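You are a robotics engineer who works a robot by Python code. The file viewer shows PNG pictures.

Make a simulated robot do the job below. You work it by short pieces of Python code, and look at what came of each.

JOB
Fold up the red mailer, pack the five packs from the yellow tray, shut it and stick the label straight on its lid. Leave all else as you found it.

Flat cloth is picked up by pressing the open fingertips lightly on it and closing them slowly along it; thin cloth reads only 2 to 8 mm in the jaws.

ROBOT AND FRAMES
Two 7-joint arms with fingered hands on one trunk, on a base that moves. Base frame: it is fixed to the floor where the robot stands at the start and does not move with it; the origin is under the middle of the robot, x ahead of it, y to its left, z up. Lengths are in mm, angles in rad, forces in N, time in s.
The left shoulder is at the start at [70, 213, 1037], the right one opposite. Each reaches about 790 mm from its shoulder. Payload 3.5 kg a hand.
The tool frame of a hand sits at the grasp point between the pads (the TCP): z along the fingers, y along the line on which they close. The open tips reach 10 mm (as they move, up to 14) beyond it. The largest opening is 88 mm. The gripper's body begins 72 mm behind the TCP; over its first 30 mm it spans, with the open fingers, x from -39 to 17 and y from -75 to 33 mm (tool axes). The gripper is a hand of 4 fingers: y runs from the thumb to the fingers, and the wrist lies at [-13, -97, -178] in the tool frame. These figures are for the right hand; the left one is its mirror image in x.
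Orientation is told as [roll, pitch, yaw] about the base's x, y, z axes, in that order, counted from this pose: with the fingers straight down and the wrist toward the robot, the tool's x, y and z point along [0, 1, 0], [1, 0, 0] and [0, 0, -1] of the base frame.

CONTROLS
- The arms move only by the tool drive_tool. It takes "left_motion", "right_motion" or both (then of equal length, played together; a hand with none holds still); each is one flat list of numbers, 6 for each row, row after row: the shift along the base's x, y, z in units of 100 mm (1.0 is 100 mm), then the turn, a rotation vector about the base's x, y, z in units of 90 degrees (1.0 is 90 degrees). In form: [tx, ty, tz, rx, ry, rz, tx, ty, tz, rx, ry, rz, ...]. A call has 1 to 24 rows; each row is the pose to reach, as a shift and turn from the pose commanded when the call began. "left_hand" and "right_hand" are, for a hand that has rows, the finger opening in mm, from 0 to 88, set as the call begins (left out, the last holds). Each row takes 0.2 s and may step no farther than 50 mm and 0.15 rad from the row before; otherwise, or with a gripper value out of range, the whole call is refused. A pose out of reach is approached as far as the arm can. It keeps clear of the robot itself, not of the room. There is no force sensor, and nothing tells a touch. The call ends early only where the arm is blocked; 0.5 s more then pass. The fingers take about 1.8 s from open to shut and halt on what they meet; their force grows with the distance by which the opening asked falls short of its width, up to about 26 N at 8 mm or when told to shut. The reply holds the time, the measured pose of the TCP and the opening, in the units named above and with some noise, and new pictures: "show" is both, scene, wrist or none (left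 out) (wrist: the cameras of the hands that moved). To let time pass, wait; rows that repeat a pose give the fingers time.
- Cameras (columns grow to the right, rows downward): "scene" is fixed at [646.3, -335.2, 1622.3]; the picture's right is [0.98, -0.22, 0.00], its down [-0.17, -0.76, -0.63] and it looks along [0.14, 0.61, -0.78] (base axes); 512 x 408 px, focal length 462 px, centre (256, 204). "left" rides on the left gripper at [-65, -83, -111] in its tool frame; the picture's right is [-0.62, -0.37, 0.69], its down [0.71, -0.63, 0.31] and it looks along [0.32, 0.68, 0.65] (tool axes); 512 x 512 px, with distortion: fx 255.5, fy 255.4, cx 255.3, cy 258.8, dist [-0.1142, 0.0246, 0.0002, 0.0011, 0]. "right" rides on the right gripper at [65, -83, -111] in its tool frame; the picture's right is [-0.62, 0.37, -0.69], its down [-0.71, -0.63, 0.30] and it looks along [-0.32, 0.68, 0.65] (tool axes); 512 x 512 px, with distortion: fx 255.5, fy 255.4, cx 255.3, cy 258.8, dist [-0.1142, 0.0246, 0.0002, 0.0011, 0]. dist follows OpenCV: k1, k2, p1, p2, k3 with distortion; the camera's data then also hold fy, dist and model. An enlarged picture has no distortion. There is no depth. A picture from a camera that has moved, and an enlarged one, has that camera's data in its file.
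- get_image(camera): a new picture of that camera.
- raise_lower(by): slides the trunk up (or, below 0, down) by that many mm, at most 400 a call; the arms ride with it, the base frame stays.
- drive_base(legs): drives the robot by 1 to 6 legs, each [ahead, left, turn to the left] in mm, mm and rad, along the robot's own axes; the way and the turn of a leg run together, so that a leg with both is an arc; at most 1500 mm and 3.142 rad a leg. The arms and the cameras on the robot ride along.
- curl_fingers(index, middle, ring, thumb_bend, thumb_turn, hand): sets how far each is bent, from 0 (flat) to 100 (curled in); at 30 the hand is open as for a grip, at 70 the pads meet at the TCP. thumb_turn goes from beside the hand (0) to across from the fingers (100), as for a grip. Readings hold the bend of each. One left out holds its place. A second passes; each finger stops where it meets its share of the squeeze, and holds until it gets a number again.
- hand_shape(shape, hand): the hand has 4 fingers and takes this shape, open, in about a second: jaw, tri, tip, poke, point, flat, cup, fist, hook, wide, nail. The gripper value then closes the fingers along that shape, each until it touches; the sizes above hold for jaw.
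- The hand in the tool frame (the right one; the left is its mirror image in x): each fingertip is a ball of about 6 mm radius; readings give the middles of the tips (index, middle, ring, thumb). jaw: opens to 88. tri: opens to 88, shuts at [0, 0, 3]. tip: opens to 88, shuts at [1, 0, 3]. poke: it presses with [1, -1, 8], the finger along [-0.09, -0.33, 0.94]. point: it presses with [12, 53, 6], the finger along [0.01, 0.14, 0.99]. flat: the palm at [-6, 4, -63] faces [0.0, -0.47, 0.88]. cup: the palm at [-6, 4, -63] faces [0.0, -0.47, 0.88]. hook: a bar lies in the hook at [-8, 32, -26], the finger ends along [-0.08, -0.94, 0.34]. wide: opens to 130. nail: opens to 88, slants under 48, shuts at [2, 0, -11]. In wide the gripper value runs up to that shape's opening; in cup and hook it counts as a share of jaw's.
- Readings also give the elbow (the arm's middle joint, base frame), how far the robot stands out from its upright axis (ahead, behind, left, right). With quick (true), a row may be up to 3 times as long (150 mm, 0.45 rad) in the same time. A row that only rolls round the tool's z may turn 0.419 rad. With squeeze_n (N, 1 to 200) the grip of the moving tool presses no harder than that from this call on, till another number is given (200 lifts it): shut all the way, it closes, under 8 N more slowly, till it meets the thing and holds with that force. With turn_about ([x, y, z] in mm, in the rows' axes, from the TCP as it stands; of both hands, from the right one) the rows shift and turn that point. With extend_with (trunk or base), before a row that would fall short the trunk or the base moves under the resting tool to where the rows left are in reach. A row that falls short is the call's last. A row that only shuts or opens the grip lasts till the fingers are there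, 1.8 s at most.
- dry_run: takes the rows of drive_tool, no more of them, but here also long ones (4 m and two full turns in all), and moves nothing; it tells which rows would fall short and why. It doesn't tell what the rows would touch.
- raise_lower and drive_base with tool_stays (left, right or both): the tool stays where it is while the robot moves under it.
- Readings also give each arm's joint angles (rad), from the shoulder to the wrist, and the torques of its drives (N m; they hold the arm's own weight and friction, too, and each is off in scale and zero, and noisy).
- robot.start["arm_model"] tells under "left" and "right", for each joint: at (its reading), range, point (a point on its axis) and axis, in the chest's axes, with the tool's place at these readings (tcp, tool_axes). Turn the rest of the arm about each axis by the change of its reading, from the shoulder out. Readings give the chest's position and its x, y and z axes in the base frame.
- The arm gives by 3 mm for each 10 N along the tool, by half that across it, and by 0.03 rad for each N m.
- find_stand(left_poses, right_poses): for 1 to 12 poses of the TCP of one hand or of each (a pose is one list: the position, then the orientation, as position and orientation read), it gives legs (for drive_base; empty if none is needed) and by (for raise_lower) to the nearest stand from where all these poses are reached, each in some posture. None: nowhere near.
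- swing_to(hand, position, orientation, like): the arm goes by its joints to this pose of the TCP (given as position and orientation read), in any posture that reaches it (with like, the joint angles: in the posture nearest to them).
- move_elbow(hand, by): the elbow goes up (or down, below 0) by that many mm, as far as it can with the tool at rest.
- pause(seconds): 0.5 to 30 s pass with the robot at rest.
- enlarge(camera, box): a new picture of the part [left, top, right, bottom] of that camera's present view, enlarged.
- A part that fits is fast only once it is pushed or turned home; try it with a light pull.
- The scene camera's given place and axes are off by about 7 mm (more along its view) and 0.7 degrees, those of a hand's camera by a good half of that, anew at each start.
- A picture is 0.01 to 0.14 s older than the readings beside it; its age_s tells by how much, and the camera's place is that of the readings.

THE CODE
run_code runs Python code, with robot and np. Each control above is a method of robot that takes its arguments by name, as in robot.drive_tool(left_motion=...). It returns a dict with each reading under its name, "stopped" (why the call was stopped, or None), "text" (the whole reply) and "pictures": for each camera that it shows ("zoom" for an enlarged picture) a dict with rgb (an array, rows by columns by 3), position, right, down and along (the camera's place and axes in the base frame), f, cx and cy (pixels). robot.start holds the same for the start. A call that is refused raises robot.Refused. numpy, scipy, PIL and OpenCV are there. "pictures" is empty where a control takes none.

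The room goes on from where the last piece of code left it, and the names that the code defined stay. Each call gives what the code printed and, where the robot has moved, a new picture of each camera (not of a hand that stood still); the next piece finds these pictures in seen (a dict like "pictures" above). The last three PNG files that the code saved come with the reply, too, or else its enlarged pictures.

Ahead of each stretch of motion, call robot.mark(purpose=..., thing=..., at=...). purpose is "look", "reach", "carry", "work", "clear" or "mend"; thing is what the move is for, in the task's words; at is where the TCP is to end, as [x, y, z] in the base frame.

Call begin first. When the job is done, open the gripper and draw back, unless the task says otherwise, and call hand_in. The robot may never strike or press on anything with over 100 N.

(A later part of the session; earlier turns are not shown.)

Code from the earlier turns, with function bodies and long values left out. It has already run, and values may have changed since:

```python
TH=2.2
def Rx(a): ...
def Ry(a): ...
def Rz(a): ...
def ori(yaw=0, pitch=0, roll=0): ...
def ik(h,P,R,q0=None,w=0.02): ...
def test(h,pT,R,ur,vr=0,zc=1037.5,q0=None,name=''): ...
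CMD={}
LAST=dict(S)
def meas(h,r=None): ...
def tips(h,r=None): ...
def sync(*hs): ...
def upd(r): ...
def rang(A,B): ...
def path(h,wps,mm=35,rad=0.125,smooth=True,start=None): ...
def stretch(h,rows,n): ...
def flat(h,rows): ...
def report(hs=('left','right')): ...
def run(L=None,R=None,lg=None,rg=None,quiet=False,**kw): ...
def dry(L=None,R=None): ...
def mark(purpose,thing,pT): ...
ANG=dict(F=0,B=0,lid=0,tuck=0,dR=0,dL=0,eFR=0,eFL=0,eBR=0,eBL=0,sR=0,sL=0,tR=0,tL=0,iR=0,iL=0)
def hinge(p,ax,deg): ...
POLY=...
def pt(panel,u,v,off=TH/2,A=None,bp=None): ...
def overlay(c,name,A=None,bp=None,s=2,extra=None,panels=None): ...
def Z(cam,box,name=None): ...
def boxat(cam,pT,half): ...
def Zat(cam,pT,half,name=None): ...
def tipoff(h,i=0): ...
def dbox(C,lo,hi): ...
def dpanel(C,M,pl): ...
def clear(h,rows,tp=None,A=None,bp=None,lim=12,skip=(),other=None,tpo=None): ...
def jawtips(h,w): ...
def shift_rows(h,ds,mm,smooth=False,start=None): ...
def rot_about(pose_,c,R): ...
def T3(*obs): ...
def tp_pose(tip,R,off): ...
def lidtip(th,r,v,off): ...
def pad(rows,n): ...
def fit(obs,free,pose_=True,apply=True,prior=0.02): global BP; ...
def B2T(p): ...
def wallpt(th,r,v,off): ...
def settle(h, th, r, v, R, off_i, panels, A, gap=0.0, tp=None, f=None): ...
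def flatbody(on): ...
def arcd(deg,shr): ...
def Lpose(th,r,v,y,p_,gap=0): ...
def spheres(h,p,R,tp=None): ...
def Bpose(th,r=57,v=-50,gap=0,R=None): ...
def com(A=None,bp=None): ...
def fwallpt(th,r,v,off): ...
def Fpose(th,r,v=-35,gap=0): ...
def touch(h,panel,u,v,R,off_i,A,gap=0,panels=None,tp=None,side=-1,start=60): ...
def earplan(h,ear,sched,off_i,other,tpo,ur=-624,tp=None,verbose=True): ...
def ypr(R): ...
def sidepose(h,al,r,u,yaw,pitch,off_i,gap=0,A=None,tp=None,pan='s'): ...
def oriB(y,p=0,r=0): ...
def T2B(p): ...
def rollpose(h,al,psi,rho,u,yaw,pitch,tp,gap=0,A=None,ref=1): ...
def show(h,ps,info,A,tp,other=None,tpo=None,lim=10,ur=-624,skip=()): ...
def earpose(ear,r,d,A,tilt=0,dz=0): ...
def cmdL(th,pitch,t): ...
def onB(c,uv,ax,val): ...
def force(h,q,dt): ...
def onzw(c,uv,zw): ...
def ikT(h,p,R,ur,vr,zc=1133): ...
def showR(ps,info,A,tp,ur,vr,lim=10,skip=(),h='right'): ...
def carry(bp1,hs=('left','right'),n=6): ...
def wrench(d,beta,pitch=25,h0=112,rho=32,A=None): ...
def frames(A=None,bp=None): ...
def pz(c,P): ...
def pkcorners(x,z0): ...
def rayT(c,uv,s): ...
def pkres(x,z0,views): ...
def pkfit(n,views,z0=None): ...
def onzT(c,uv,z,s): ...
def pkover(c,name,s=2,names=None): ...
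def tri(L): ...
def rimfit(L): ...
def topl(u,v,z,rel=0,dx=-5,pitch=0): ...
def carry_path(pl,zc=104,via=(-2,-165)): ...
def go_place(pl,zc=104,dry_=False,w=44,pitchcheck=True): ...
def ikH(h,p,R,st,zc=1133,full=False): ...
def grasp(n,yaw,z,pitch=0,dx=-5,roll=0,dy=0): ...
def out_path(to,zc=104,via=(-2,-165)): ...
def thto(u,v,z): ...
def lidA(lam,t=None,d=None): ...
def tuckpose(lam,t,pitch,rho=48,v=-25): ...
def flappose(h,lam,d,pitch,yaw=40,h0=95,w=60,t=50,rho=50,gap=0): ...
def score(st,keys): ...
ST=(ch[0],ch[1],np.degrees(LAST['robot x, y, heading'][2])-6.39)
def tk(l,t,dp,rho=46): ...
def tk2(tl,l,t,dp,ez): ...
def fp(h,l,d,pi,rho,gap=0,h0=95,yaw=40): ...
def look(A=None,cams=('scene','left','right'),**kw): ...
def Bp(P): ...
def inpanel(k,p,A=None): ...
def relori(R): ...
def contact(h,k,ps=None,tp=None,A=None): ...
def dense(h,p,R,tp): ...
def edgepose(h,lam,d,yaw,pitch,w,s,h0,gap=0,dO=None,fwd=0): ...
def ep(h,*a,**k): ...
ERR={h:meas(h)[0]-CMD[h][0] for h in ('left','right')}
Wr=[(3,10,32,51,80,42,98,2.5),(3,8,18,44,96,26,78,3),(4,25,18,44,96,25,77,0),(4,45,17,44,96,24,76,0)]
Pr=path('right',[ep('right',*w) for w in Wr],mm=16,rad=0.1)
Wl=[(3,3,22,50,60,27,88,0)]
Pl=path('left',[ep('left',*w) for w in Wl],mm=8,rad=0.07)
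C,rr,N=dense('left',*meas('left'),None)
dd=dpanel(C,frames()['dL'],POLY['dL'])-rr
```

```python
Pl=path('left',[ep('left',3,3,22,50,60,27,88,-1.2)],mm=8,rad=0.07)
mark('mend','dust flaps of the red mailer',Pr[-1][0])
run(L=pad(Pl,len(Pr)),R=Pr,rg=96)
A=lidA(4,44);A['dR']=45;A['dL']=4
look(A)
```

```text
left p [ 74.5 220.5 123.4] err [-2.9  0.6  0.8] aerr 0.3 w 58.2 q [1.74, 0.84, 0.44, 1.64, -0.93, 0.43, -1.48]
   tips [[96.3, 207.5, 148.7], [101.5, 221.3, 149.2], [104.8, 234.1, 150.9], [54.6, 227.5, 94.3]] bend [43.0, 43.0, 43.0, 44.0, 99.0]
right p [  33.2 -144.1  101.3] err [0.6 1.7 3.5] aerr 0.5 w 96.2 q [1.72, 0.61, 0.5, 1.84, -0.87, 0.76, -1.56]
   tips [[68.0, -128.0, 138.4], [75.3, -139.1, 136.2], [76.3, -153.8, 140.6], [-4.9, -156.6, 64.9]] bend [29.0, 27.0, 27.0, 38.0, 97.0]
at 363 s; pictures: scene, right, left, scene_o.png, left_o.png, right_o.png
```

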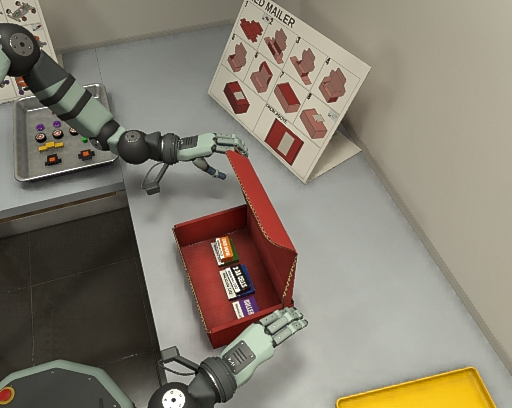

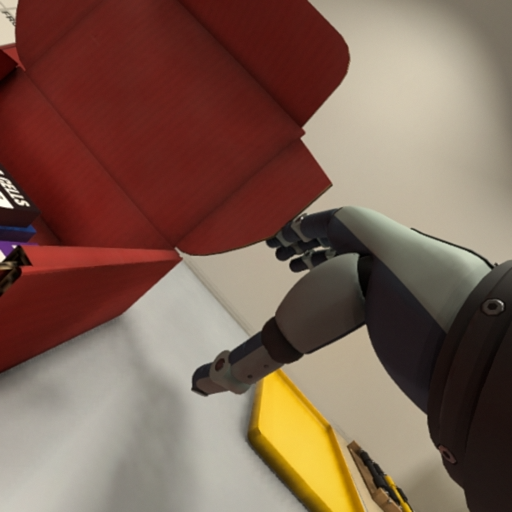

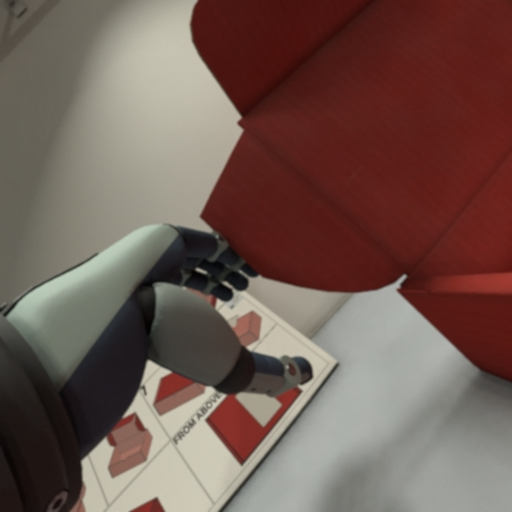

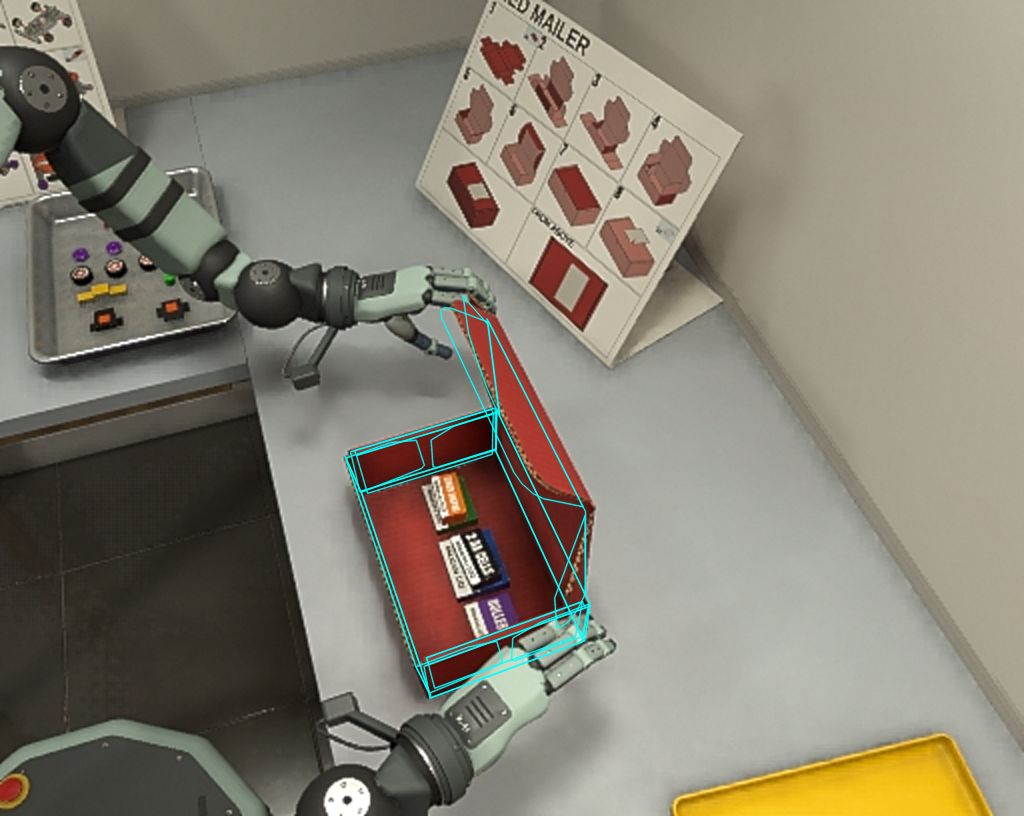

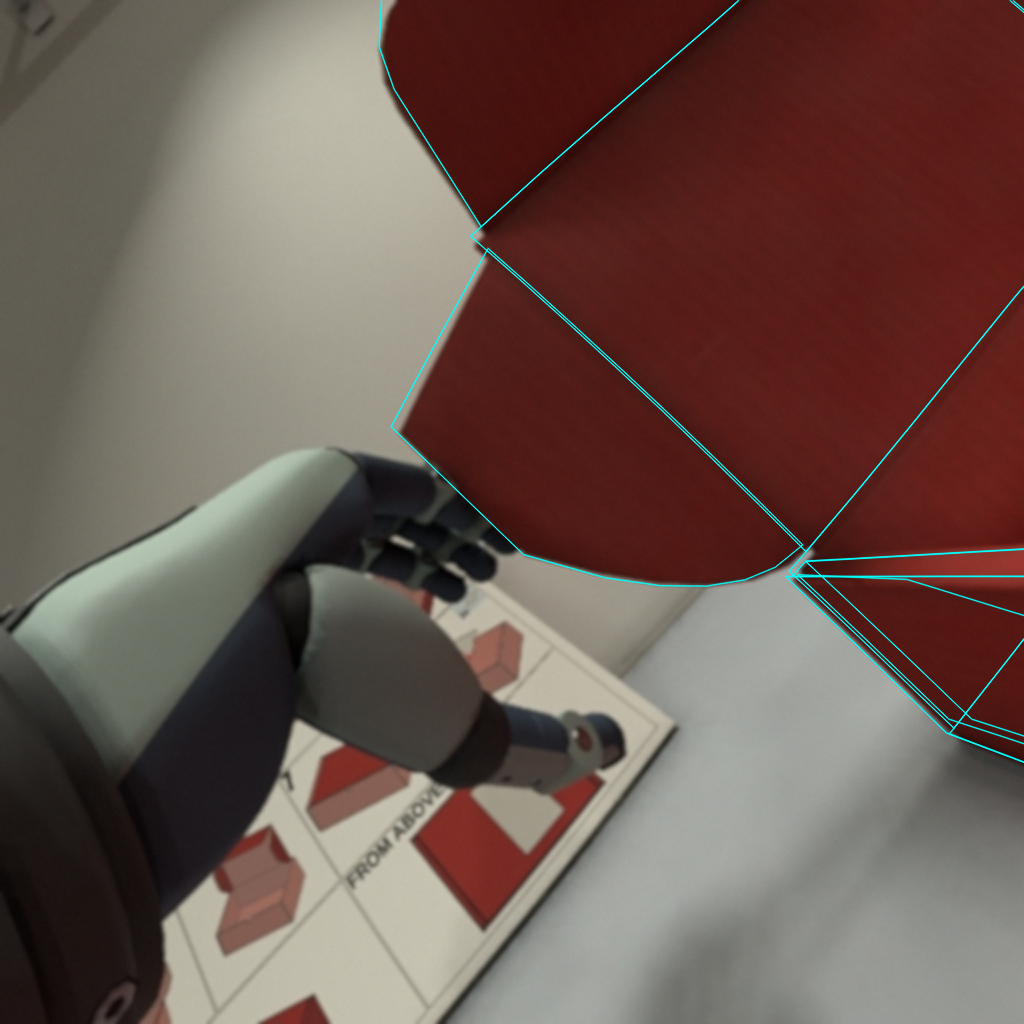

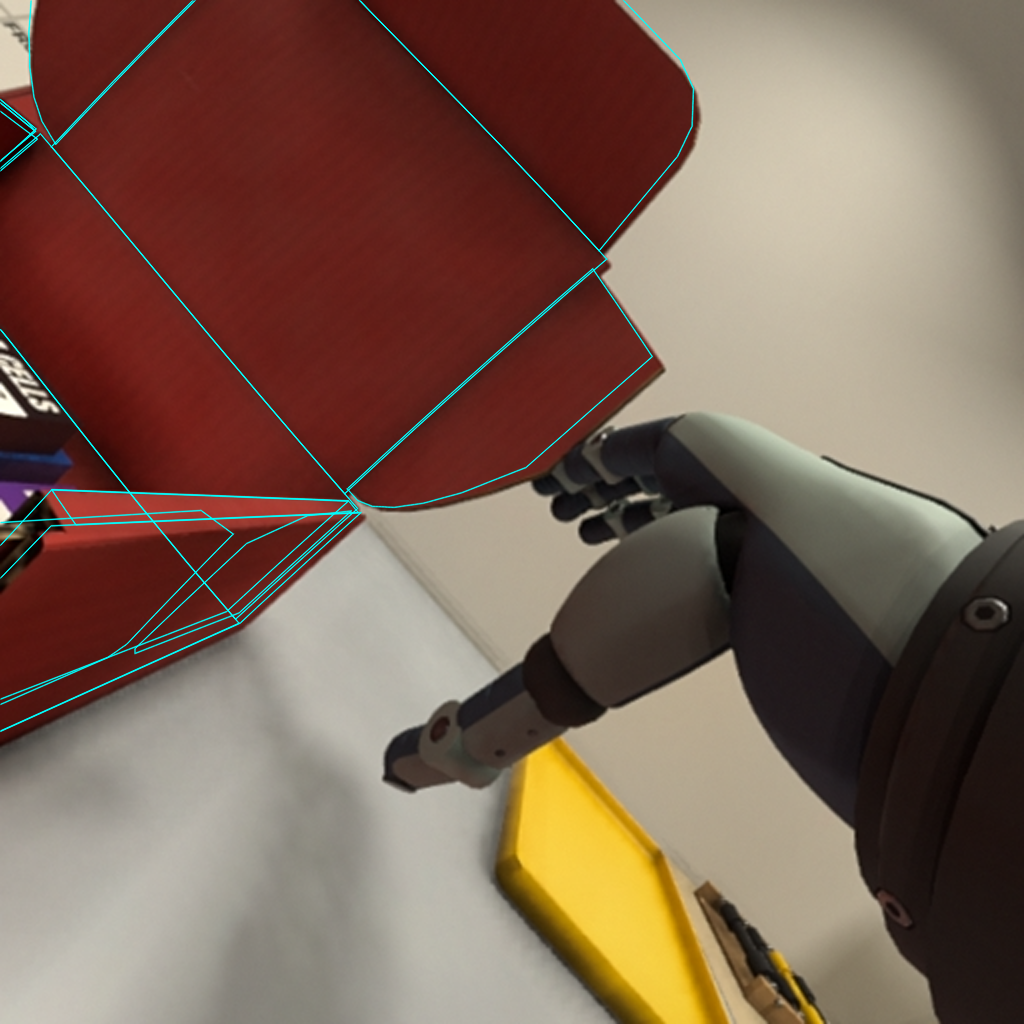

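```python
obs=[(c_left,('lid',298.7,109.8),(475,246)),(c_left,('dL',270,173),(402,431)),(c_left,('dL',152,109),(806,549)),
(c_right,('lid',298.7,-109.8),(611,266)),(c_right,('dR',270,-173),(663,369)),(c_right,('dR',152,-109),(352,495)),
(c_scene,('sR',-77.7,-120.7),(430,695)),(c_scene,('sL',-77.7,194),(346,451)),(c_scene,('sR',-77.7,-194),(420,660)),(c_scene,('lid',298.7,-109.8),(594,507)),(c_scene,('dR',270,-173),(569,592))]
ANG['dR']=40
fit(obs,['lid','dL','dR'])
for h,k in (('left','dL'),('right','dR')):
    C,rr,N=dense(h,*meas(h),None);dd=dpanel(C,frames()[k],POLY[k])-rr
    print(h,Bp(tips(h)).round(1).tolist(),np.round(relori(meas(h)[1]),1),round(dd.min(),1),N[dd.argmin()],'tip in flap',inpanel(k,tips(h)[0]).round(1)-[149.7,0,0], 'edge',T2B(pt(k,149.7+75,173*(1 if h=='left' else -1),0)).round(1))
print(LAST['right_fingertips'])
look(cams=('right','left'));Zat('right',tips('right')[0],45,'zr.png')
```

```text
lid 298.7 109.8 1.8;   dL 270 173 1.6;   dL 152 109 1.8;   lid 298.7 -109.8 3.2;   dR 270 -173 1.9;   dR 152 -109 3.7;   sR -77.7 -120.7 3.3;   sL -77.7 194 3.5;   sR -77.7 -194 5.0;   lid 298.7 -109.8 0.9;   dR 270 -173 2.9;
pose [ 9.2 31.4  2.1] {'lid': 2.0, 'dL': 1.4, 'dR': 39.3}
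left [[93.6, 172.8, 148.7], [99.3, 186.4, 149.2], [103.2, 199.1, 150.9], [52.7, 194.3, 94.3]] [-22.   50.1] -3.5 i0.8- tip in flap [ 74.3 172.4 -16.3] edge [ 76.2 173.  149.3]
right [[52.8, -161.4, 138.4], [59.7, -172.8, 136.2], [60.1, -187.6, 140.6], [-21.2, -187.3, 64.9]] [17.8 44. ] -2.1 i0.8 tip in flap [  64.3 -165.5  -12.7] edge [  37.3 -158.5  148.9]
[[3.9, 53.2, -0.1], [-9.0, 54.1, 3.6], [-23.2, 54.4, -2.4], [0.6, -54.1, -1.7]]
at 363 s; pictures: right_o.png, left_o.png, zr.png
```

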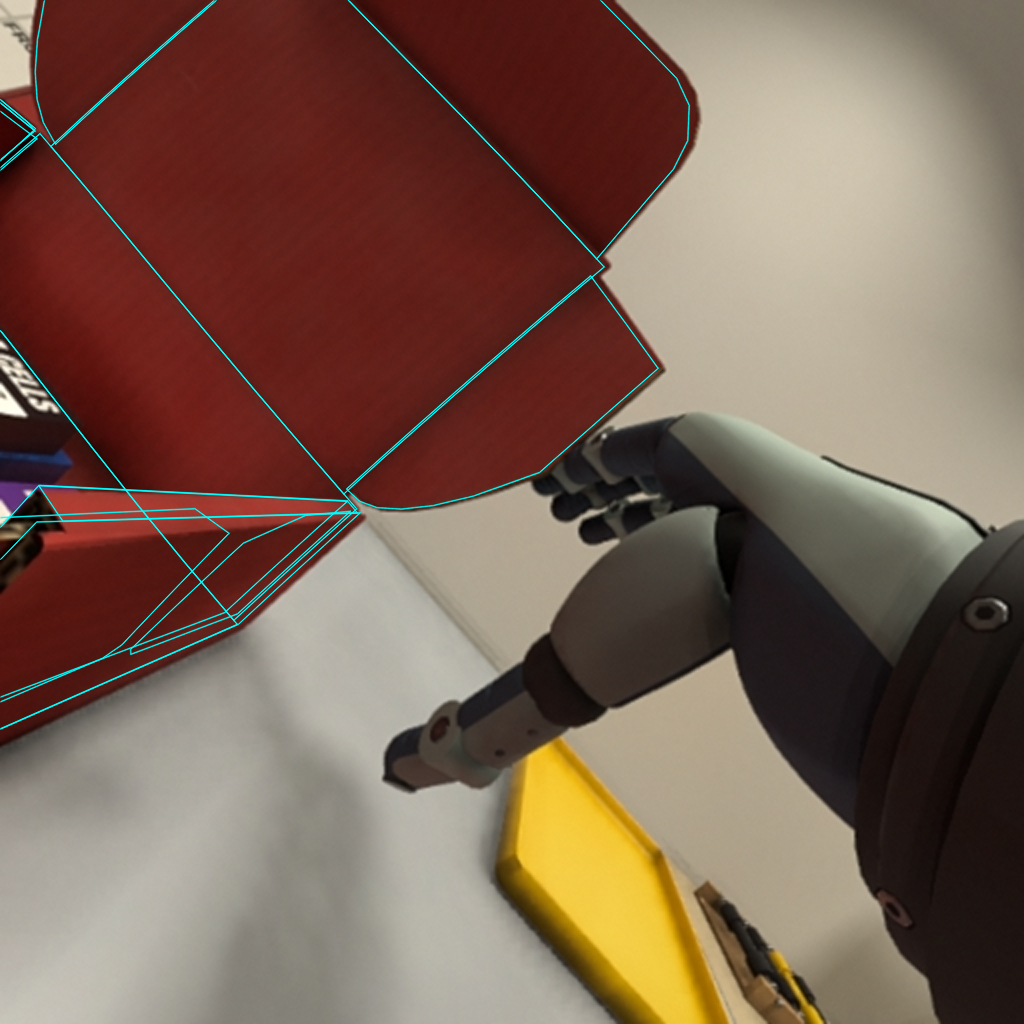

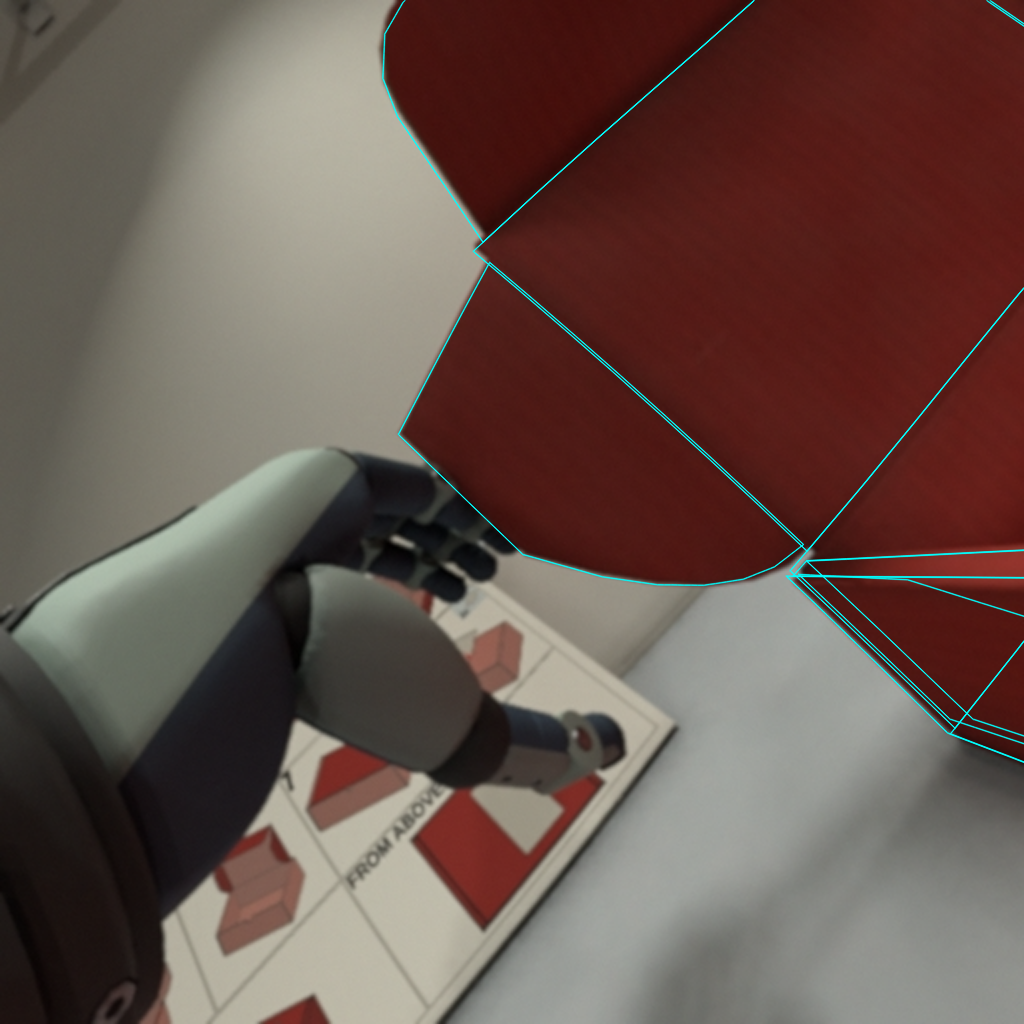

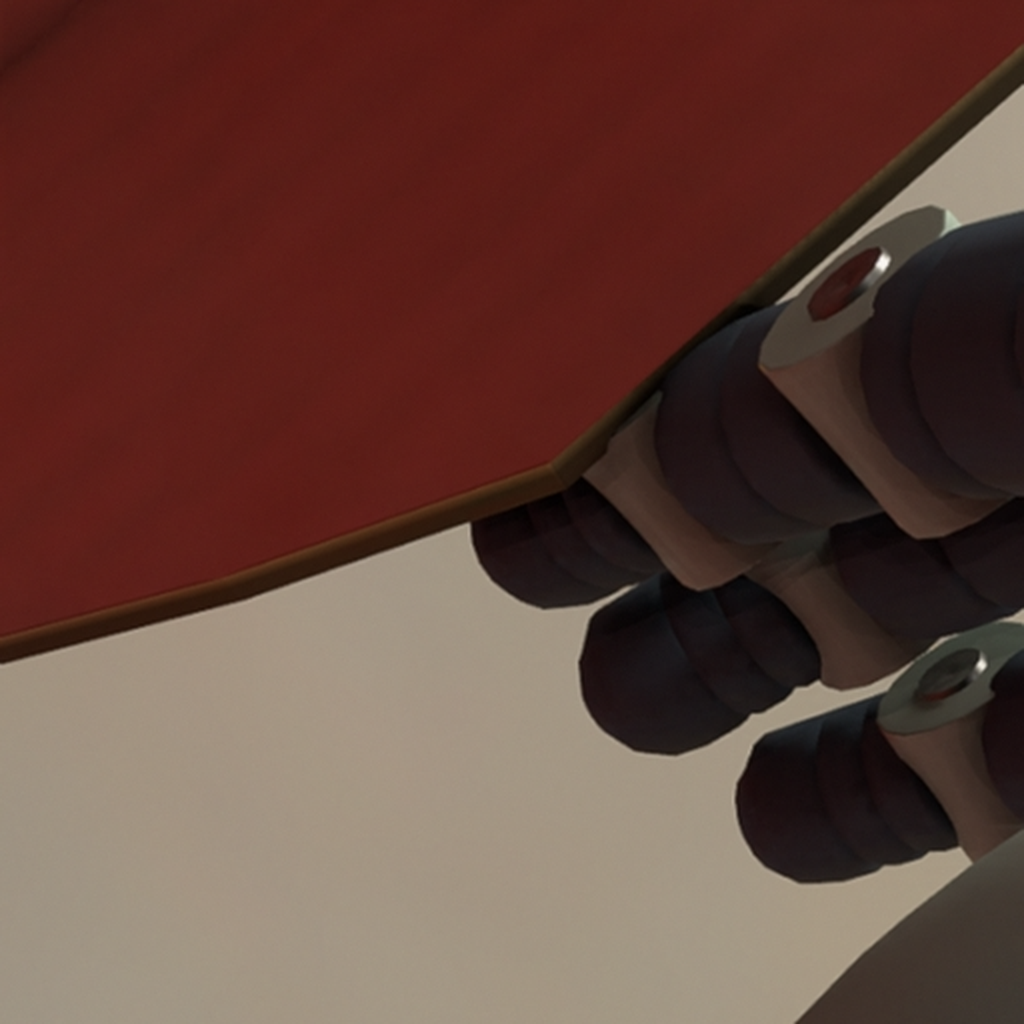

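```python
_jt=jawtips
def jawtips(h,w):
    if h=='right' and w==96: return np.array([[3.9,53.2,-0.1],[-9,54.1,3.6],[-23.2,54.4,-2.4],[0.6,-54.1,-1.7]])
    return _jt(h,w)
ERR={h:meas(h)[0]-CMD[h][0] for h in ('left','right')}
Wr=[(1,39,17.8,44,96,19,72,-2.2),(1,55,15,44,96,19,73,-2.2),(1,72,12,44,96,20,73,-2),(1,90,7.5,44,96,20,73,-0.8)]
print(T2B(meas('right')[0]).round(1))
for w in Wr:
    ps,info,A,tp=edgepose('right',*w);T_=tp@ps[1].T+ps[0]
    print(w,'tcp',T2B(ps[0]).round(1),info,ikH('right',*ps,ST,1130),'idx',T2B(T_[0]).round(1),'th',T2B(T_[3]).round(1),'cam',T2B(ps[0]+ps[1]@[69,-93,-121]).round(0))
    clear('right',[ps],tp,A,lim=20)
Pr=path('right',[ep('right',*w) for w in Wr[1:]],mm=14);dry(R=Pr)
```

```text
[  17.4 -176.2  101.3]
(1, 39, 17.8, 44, 96, 19, 72, -2.2) tcp [  20.9 -176.2  101.6] (6.5, 'i0.8-') 0/0.38 idx [  56.1 -160.8  138.6] th [ -17.4 -187.9   65.2] cam [-144. -157.  124.]
right 1 rows; near: {'dR': (-0.4, 'i0.8', 0)}
(1, 55, 15, 44, 96, 19, 73, -2.2) tcp [   7.9 -162.4  102.4] (6.5, 'i0.8-') 0/0.35 idx [  43.8 -148.8  139.4] th [ -31.  -172.2   66. ] cam [-156. -135.  125.]
right 1 rows; near: {'dR': (-0.6, 'i0.8', 0)}
(1, 72, 12, 44, 96, 20, 73, -2) tcp [  -0.4 -144.7  101.9] (6.75, 'i0.8-') 0/0.25 idx [  36.1 -132.9  138.9] th [ -39.8 -152.4   65.5] cam [-162. -109.  124.]
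right 1 rows; near: {'dR': (-0.9, 'i0.8', 0)}
(1, 90, 7.5, 44, 96, 20, 73, -0.8) tcp [  -4.6 -124.8  101.8] (8.0, 'i0.8') 0/0.38 idx [  32.8 -115.9  138.9] th [ -44.4 -129.4   65.5] cam [-163.  -76.  124.]
right 1 rows; near: {'dR': (-1.0, 'i0.8', 0), 'eFR': (4.2, 't0.8', 0), 'sR': (0.4, 't0.8', 0), 'tR': (0.4, 't0.8', 0), 'iR': (6.7, 't0.8', 0)}
5 rows: every row is in reach
right fingertips at the last pose, as now bent (base frame): [[750.0, 15.0, 920.0], [756.0, 2.0, 919.0], [758.0, -12.0, 922.0], [677.0, -11.0, 846.0]]
at 363 s; pictures: scene
```

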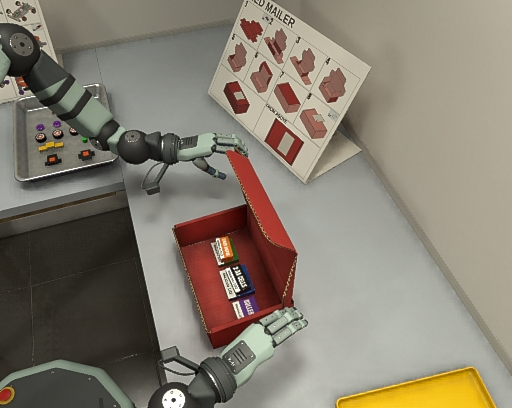

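```python
Wr=[(1,55,15,44,96,19,72,-2.2),(1,72,12,44,96,20,71,-2),(1,90,7.5,44,96,20,70,-0.8)]
Pr=path('right',[ep('right',*w) for w in Wr],mm=14)
mark('work','right dust flap of the red mailer',Pr[-1][0])
run(R=Pr)
ANG['dR']=90
look()
```

```text
right p [  9.8 -93.6 101.3] err [1.1 1.6 6. ] aerr 0.1 w 94.5 q [1.6, 0.42, 0.6, 1.9, -1.1, 1.15, -1.81]
   tips [[47.8, -81.3, 138.2], [52.3, -95.6, 136.2], [50.7, -110.3, 140.7], [-29.1, -101.0, 64.3]] bend [27.0, 27.0, 27.0, 21.0, 98.0]
at 365 s; pictures: scene, right, scene_o.png, left_o.png, right_o.png
```

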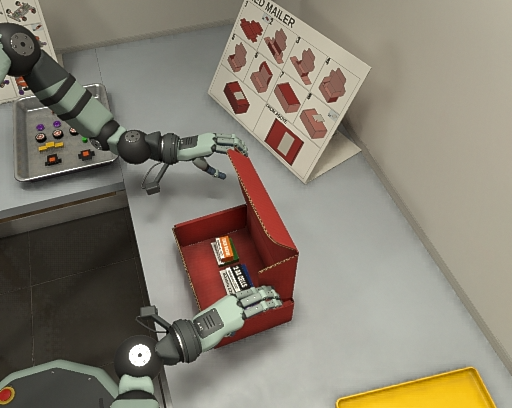

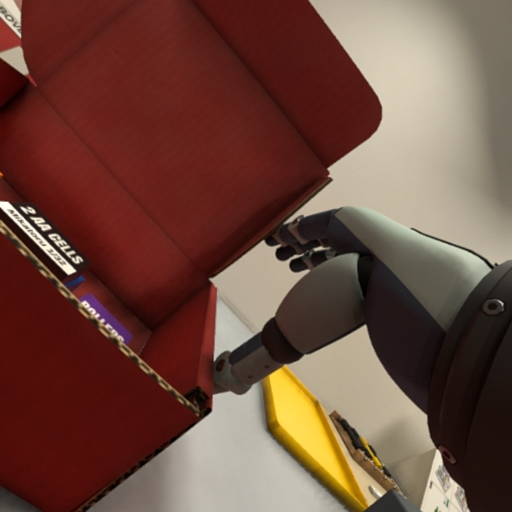

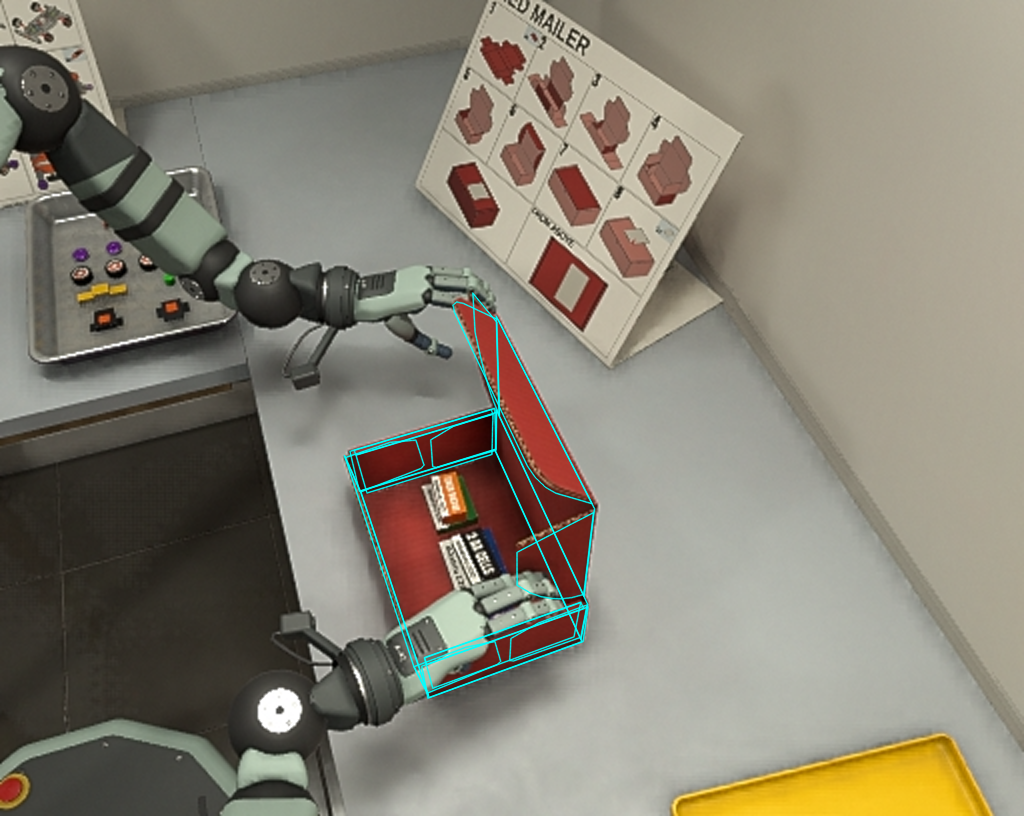

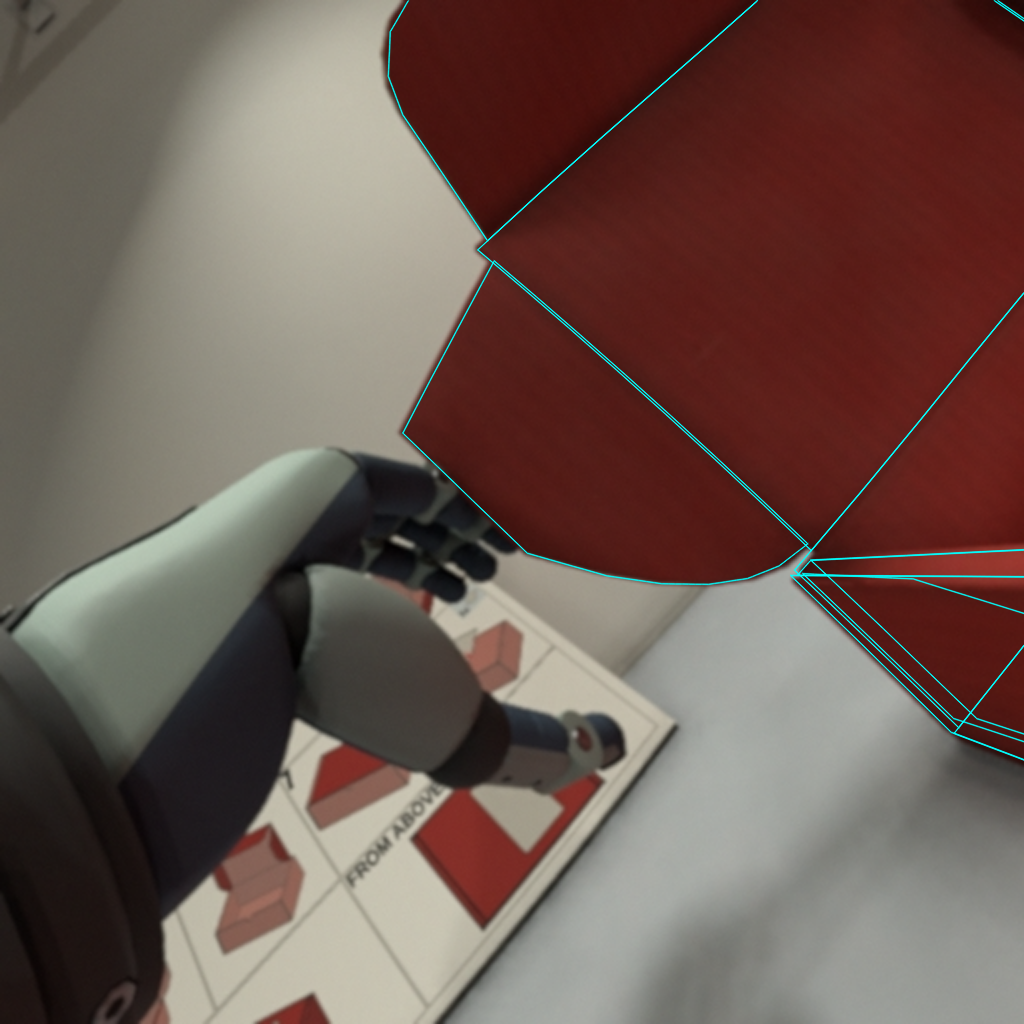

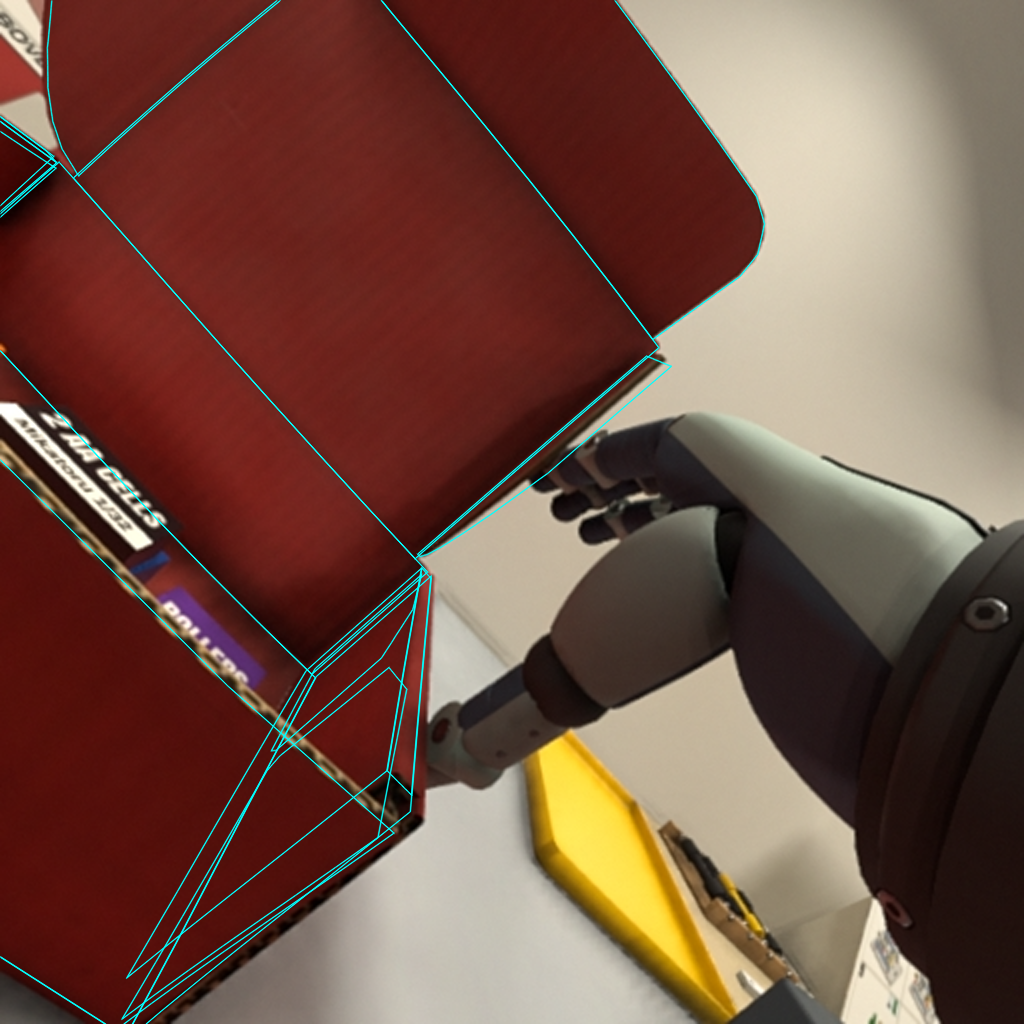

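```python
ANG['dR']=93
ERR={h:meas(h)[0]-CMD[h][0] for h in ('left','right')}
print('now',T2B(meas('left')[0]).round(1))
Wl=[(1,1.4,22,50,60,22,87,-3.3),(2,18,22,50,60,23,86,-3.5),(2,32,22,49,60,23,85,-3),(2,46,22,48,60,23,84,-2.5)]
for w in Wl:
    ps,info,A,tp=edgepose('left',*w);T_=tp@ps[1].T+ps[0]
    print(w,'tcp',T2B(ps[0]).round(1),info,ikH('left',*ps,ST,1130),'idx',T2B(T_[0]).round(1))
Pl=path('left',[ep('left',*w) for w in Wl[1:]],mm=11)
mark('work','left dust flap of the red mailer',Pl[-1][0])
run(L=Pl)
A=lidA(2,44);A['dL']=46
look(A)
```

```text
now [ 72.3 187.  123.2]
(1, 1.4, 22, 50, 60, 22, 87, -3.3) tcp [ 74.2 186.2 124.4] (5.5, 'i0.8-') 0/0.39 idx [ 95.6 172.1 150.3]
(2, 18, 22, 50, 60, 23, 86, -3.5) tcp [ 55.2 182.6 122.2] (5.25, 'i0.8-') 0/0.38 idx [ 76.6 168.5 148.1]
(2, 32, 22, 49, 60, 23, 85, -3) tcp [ 40.7 176.7 120.8] (5.75, 'i0.8-') 0/0.38 idx [ 62.5 162.5 146.3]
(2, 46, 22, 48, 60, 23, 84, -2.5) tcp [ 28.2 167.6 119.4] (6.25, 'i0.8-') 0/0.38 idx [ 50.4 153.2 144.5]
left p [ 32.  200.  121.2] err [-2.1  1.2  2.4] aerr 0.3 w 58.0 q [1.77, 0.88, 0.41, 1.86, -0.97, 0.5, -1.66]
   tips [[54.0, 185.6, 145.4], [59.7, 200.5, 146.1], [63.2, 213.2, 147.8], [11.1, 207.4, 92.8]] bend [44.0, 43.0, 43.0, 44.0, 99.0]
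at 366 s; pictures: scene, left, scene_o.png, left_o.png, right_o.png
```

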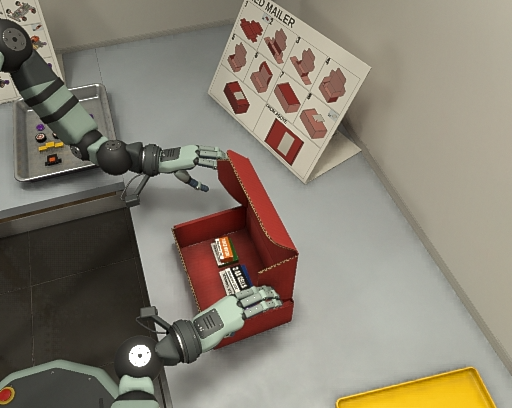

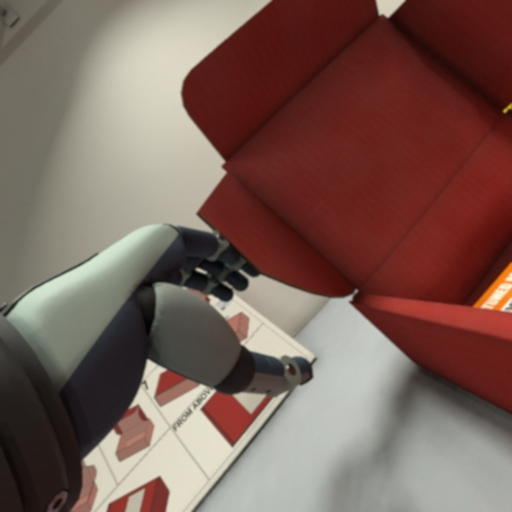

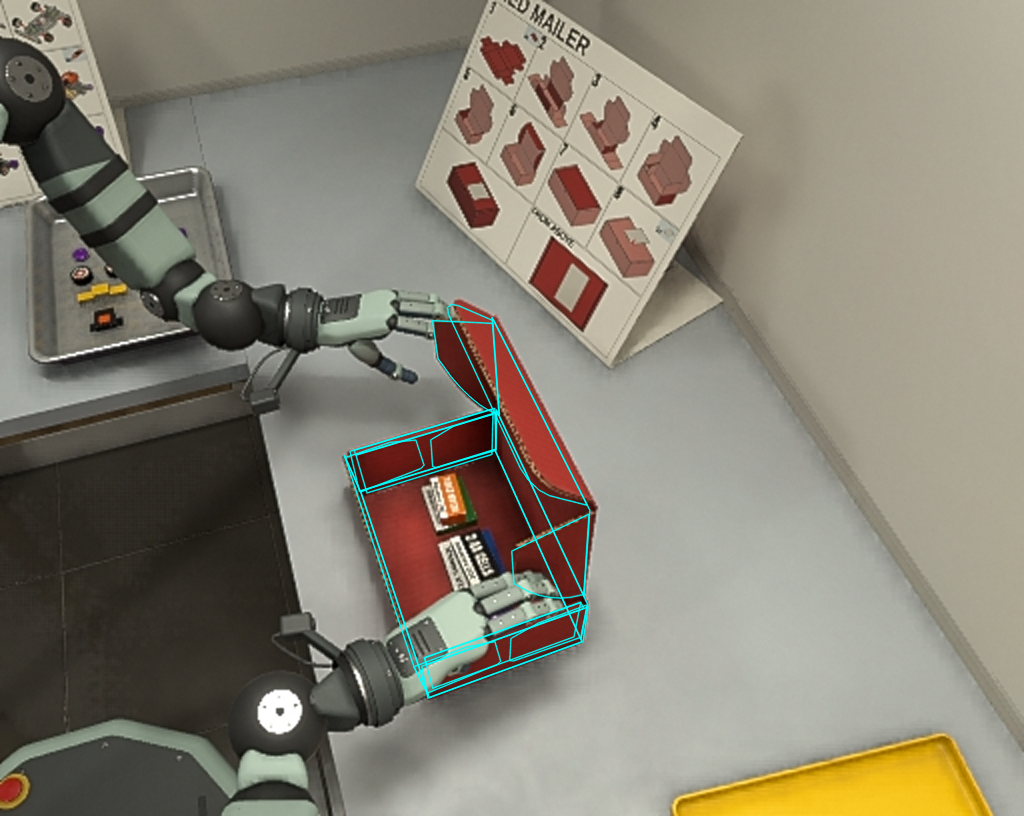

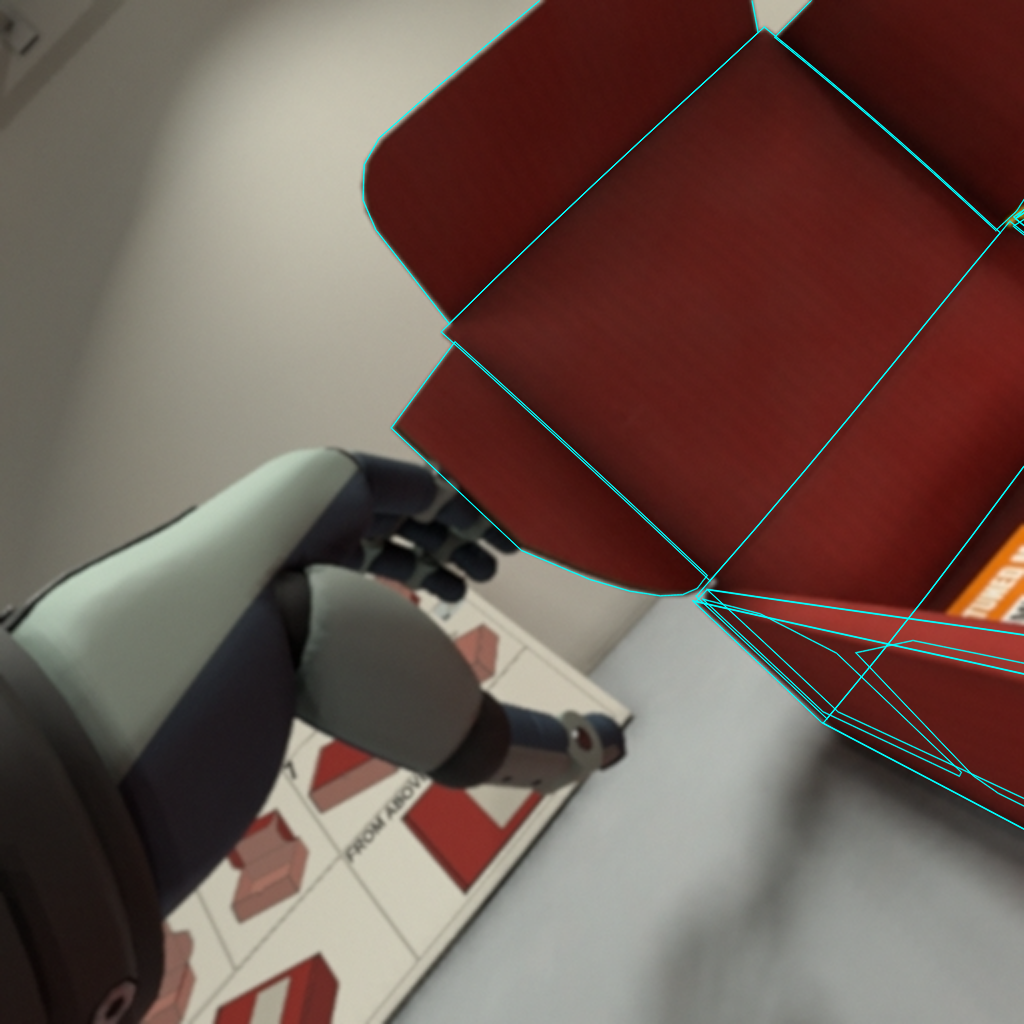

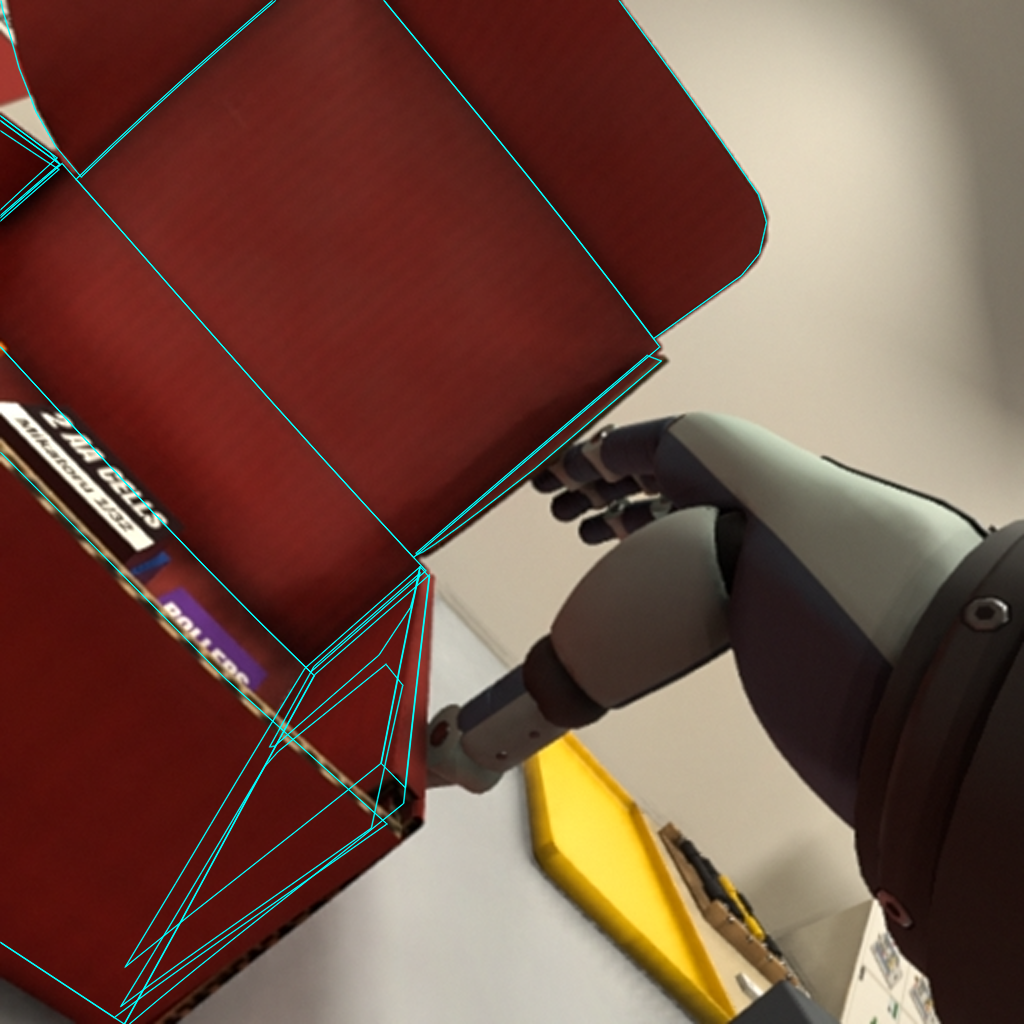

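```python
ERR={h:meas(h)[0]-CMD[h][0] for h in ('left','right')}
def tippose(h,lam,d,h0,rho,yaw,pitch,w,off=6.7):
    sg=1 if h=='left' else -1;k='dL' if sg>0 else 'dR';A=lidA(lam,44,d);tp=jawtips(h,w)
    P=(frames(A)[k]@[149.7+h0,sg*(109+rho),TH/2-off,1])[:3]
    return tp_pose(P,oriB(-sg*yaw,pitch),tp[0]),A,tp
def tq(h,*a,**k):
    ps=tippose(h,*a,**k)[0];return (ps[0]-ERR[h],ps[1])
print('right tip in flap',inpanel('dR',tips('right')[0],lidA(1,44,93))-[149.7,-109,TH/2])
Wl=[ep('left',2,60,22,48,60,22,85,-2.3),ep('left',2,76,22,48,60,21,86,-1.5),tq('left',2,94,77,47,22,48,60)]
for w in Wl: print(T2B(w[0]+ERR['left']).round(1))
Pl=path('left',Wl,mm=13)
mark('work','left dust flap of the red mailer',Pl[-1][0])
run(L=Pl)
ANG.update(lidA(1.5,44,93))
look()
```

```text
right tip in flap [ 64.7 -44.1  -8.6]
[ 18.1 155.6 120.6]
[ 11.  140.3 121.9]
[  6.2 126.8 124.5]
left p [  9.1 158.  122.9] err [-3.7  0.9  0.8] aerr 0.1 w 59.1 q [1.73, 0.82, 0.45, 1.97, -1.06, 0.63, -1.8]
   tips [[32.1, 144.6, 145.4], [36.9, 158.4, 147.7], [40.4, 171.2, 149.5], [-11.9, 165.5, 94.7]] bend [44.0, 43.0, 43.0, 44.0, 99.0]
at 368 s; pictures: scene, left, scene_o.png, left_o.png, right_o.png
```

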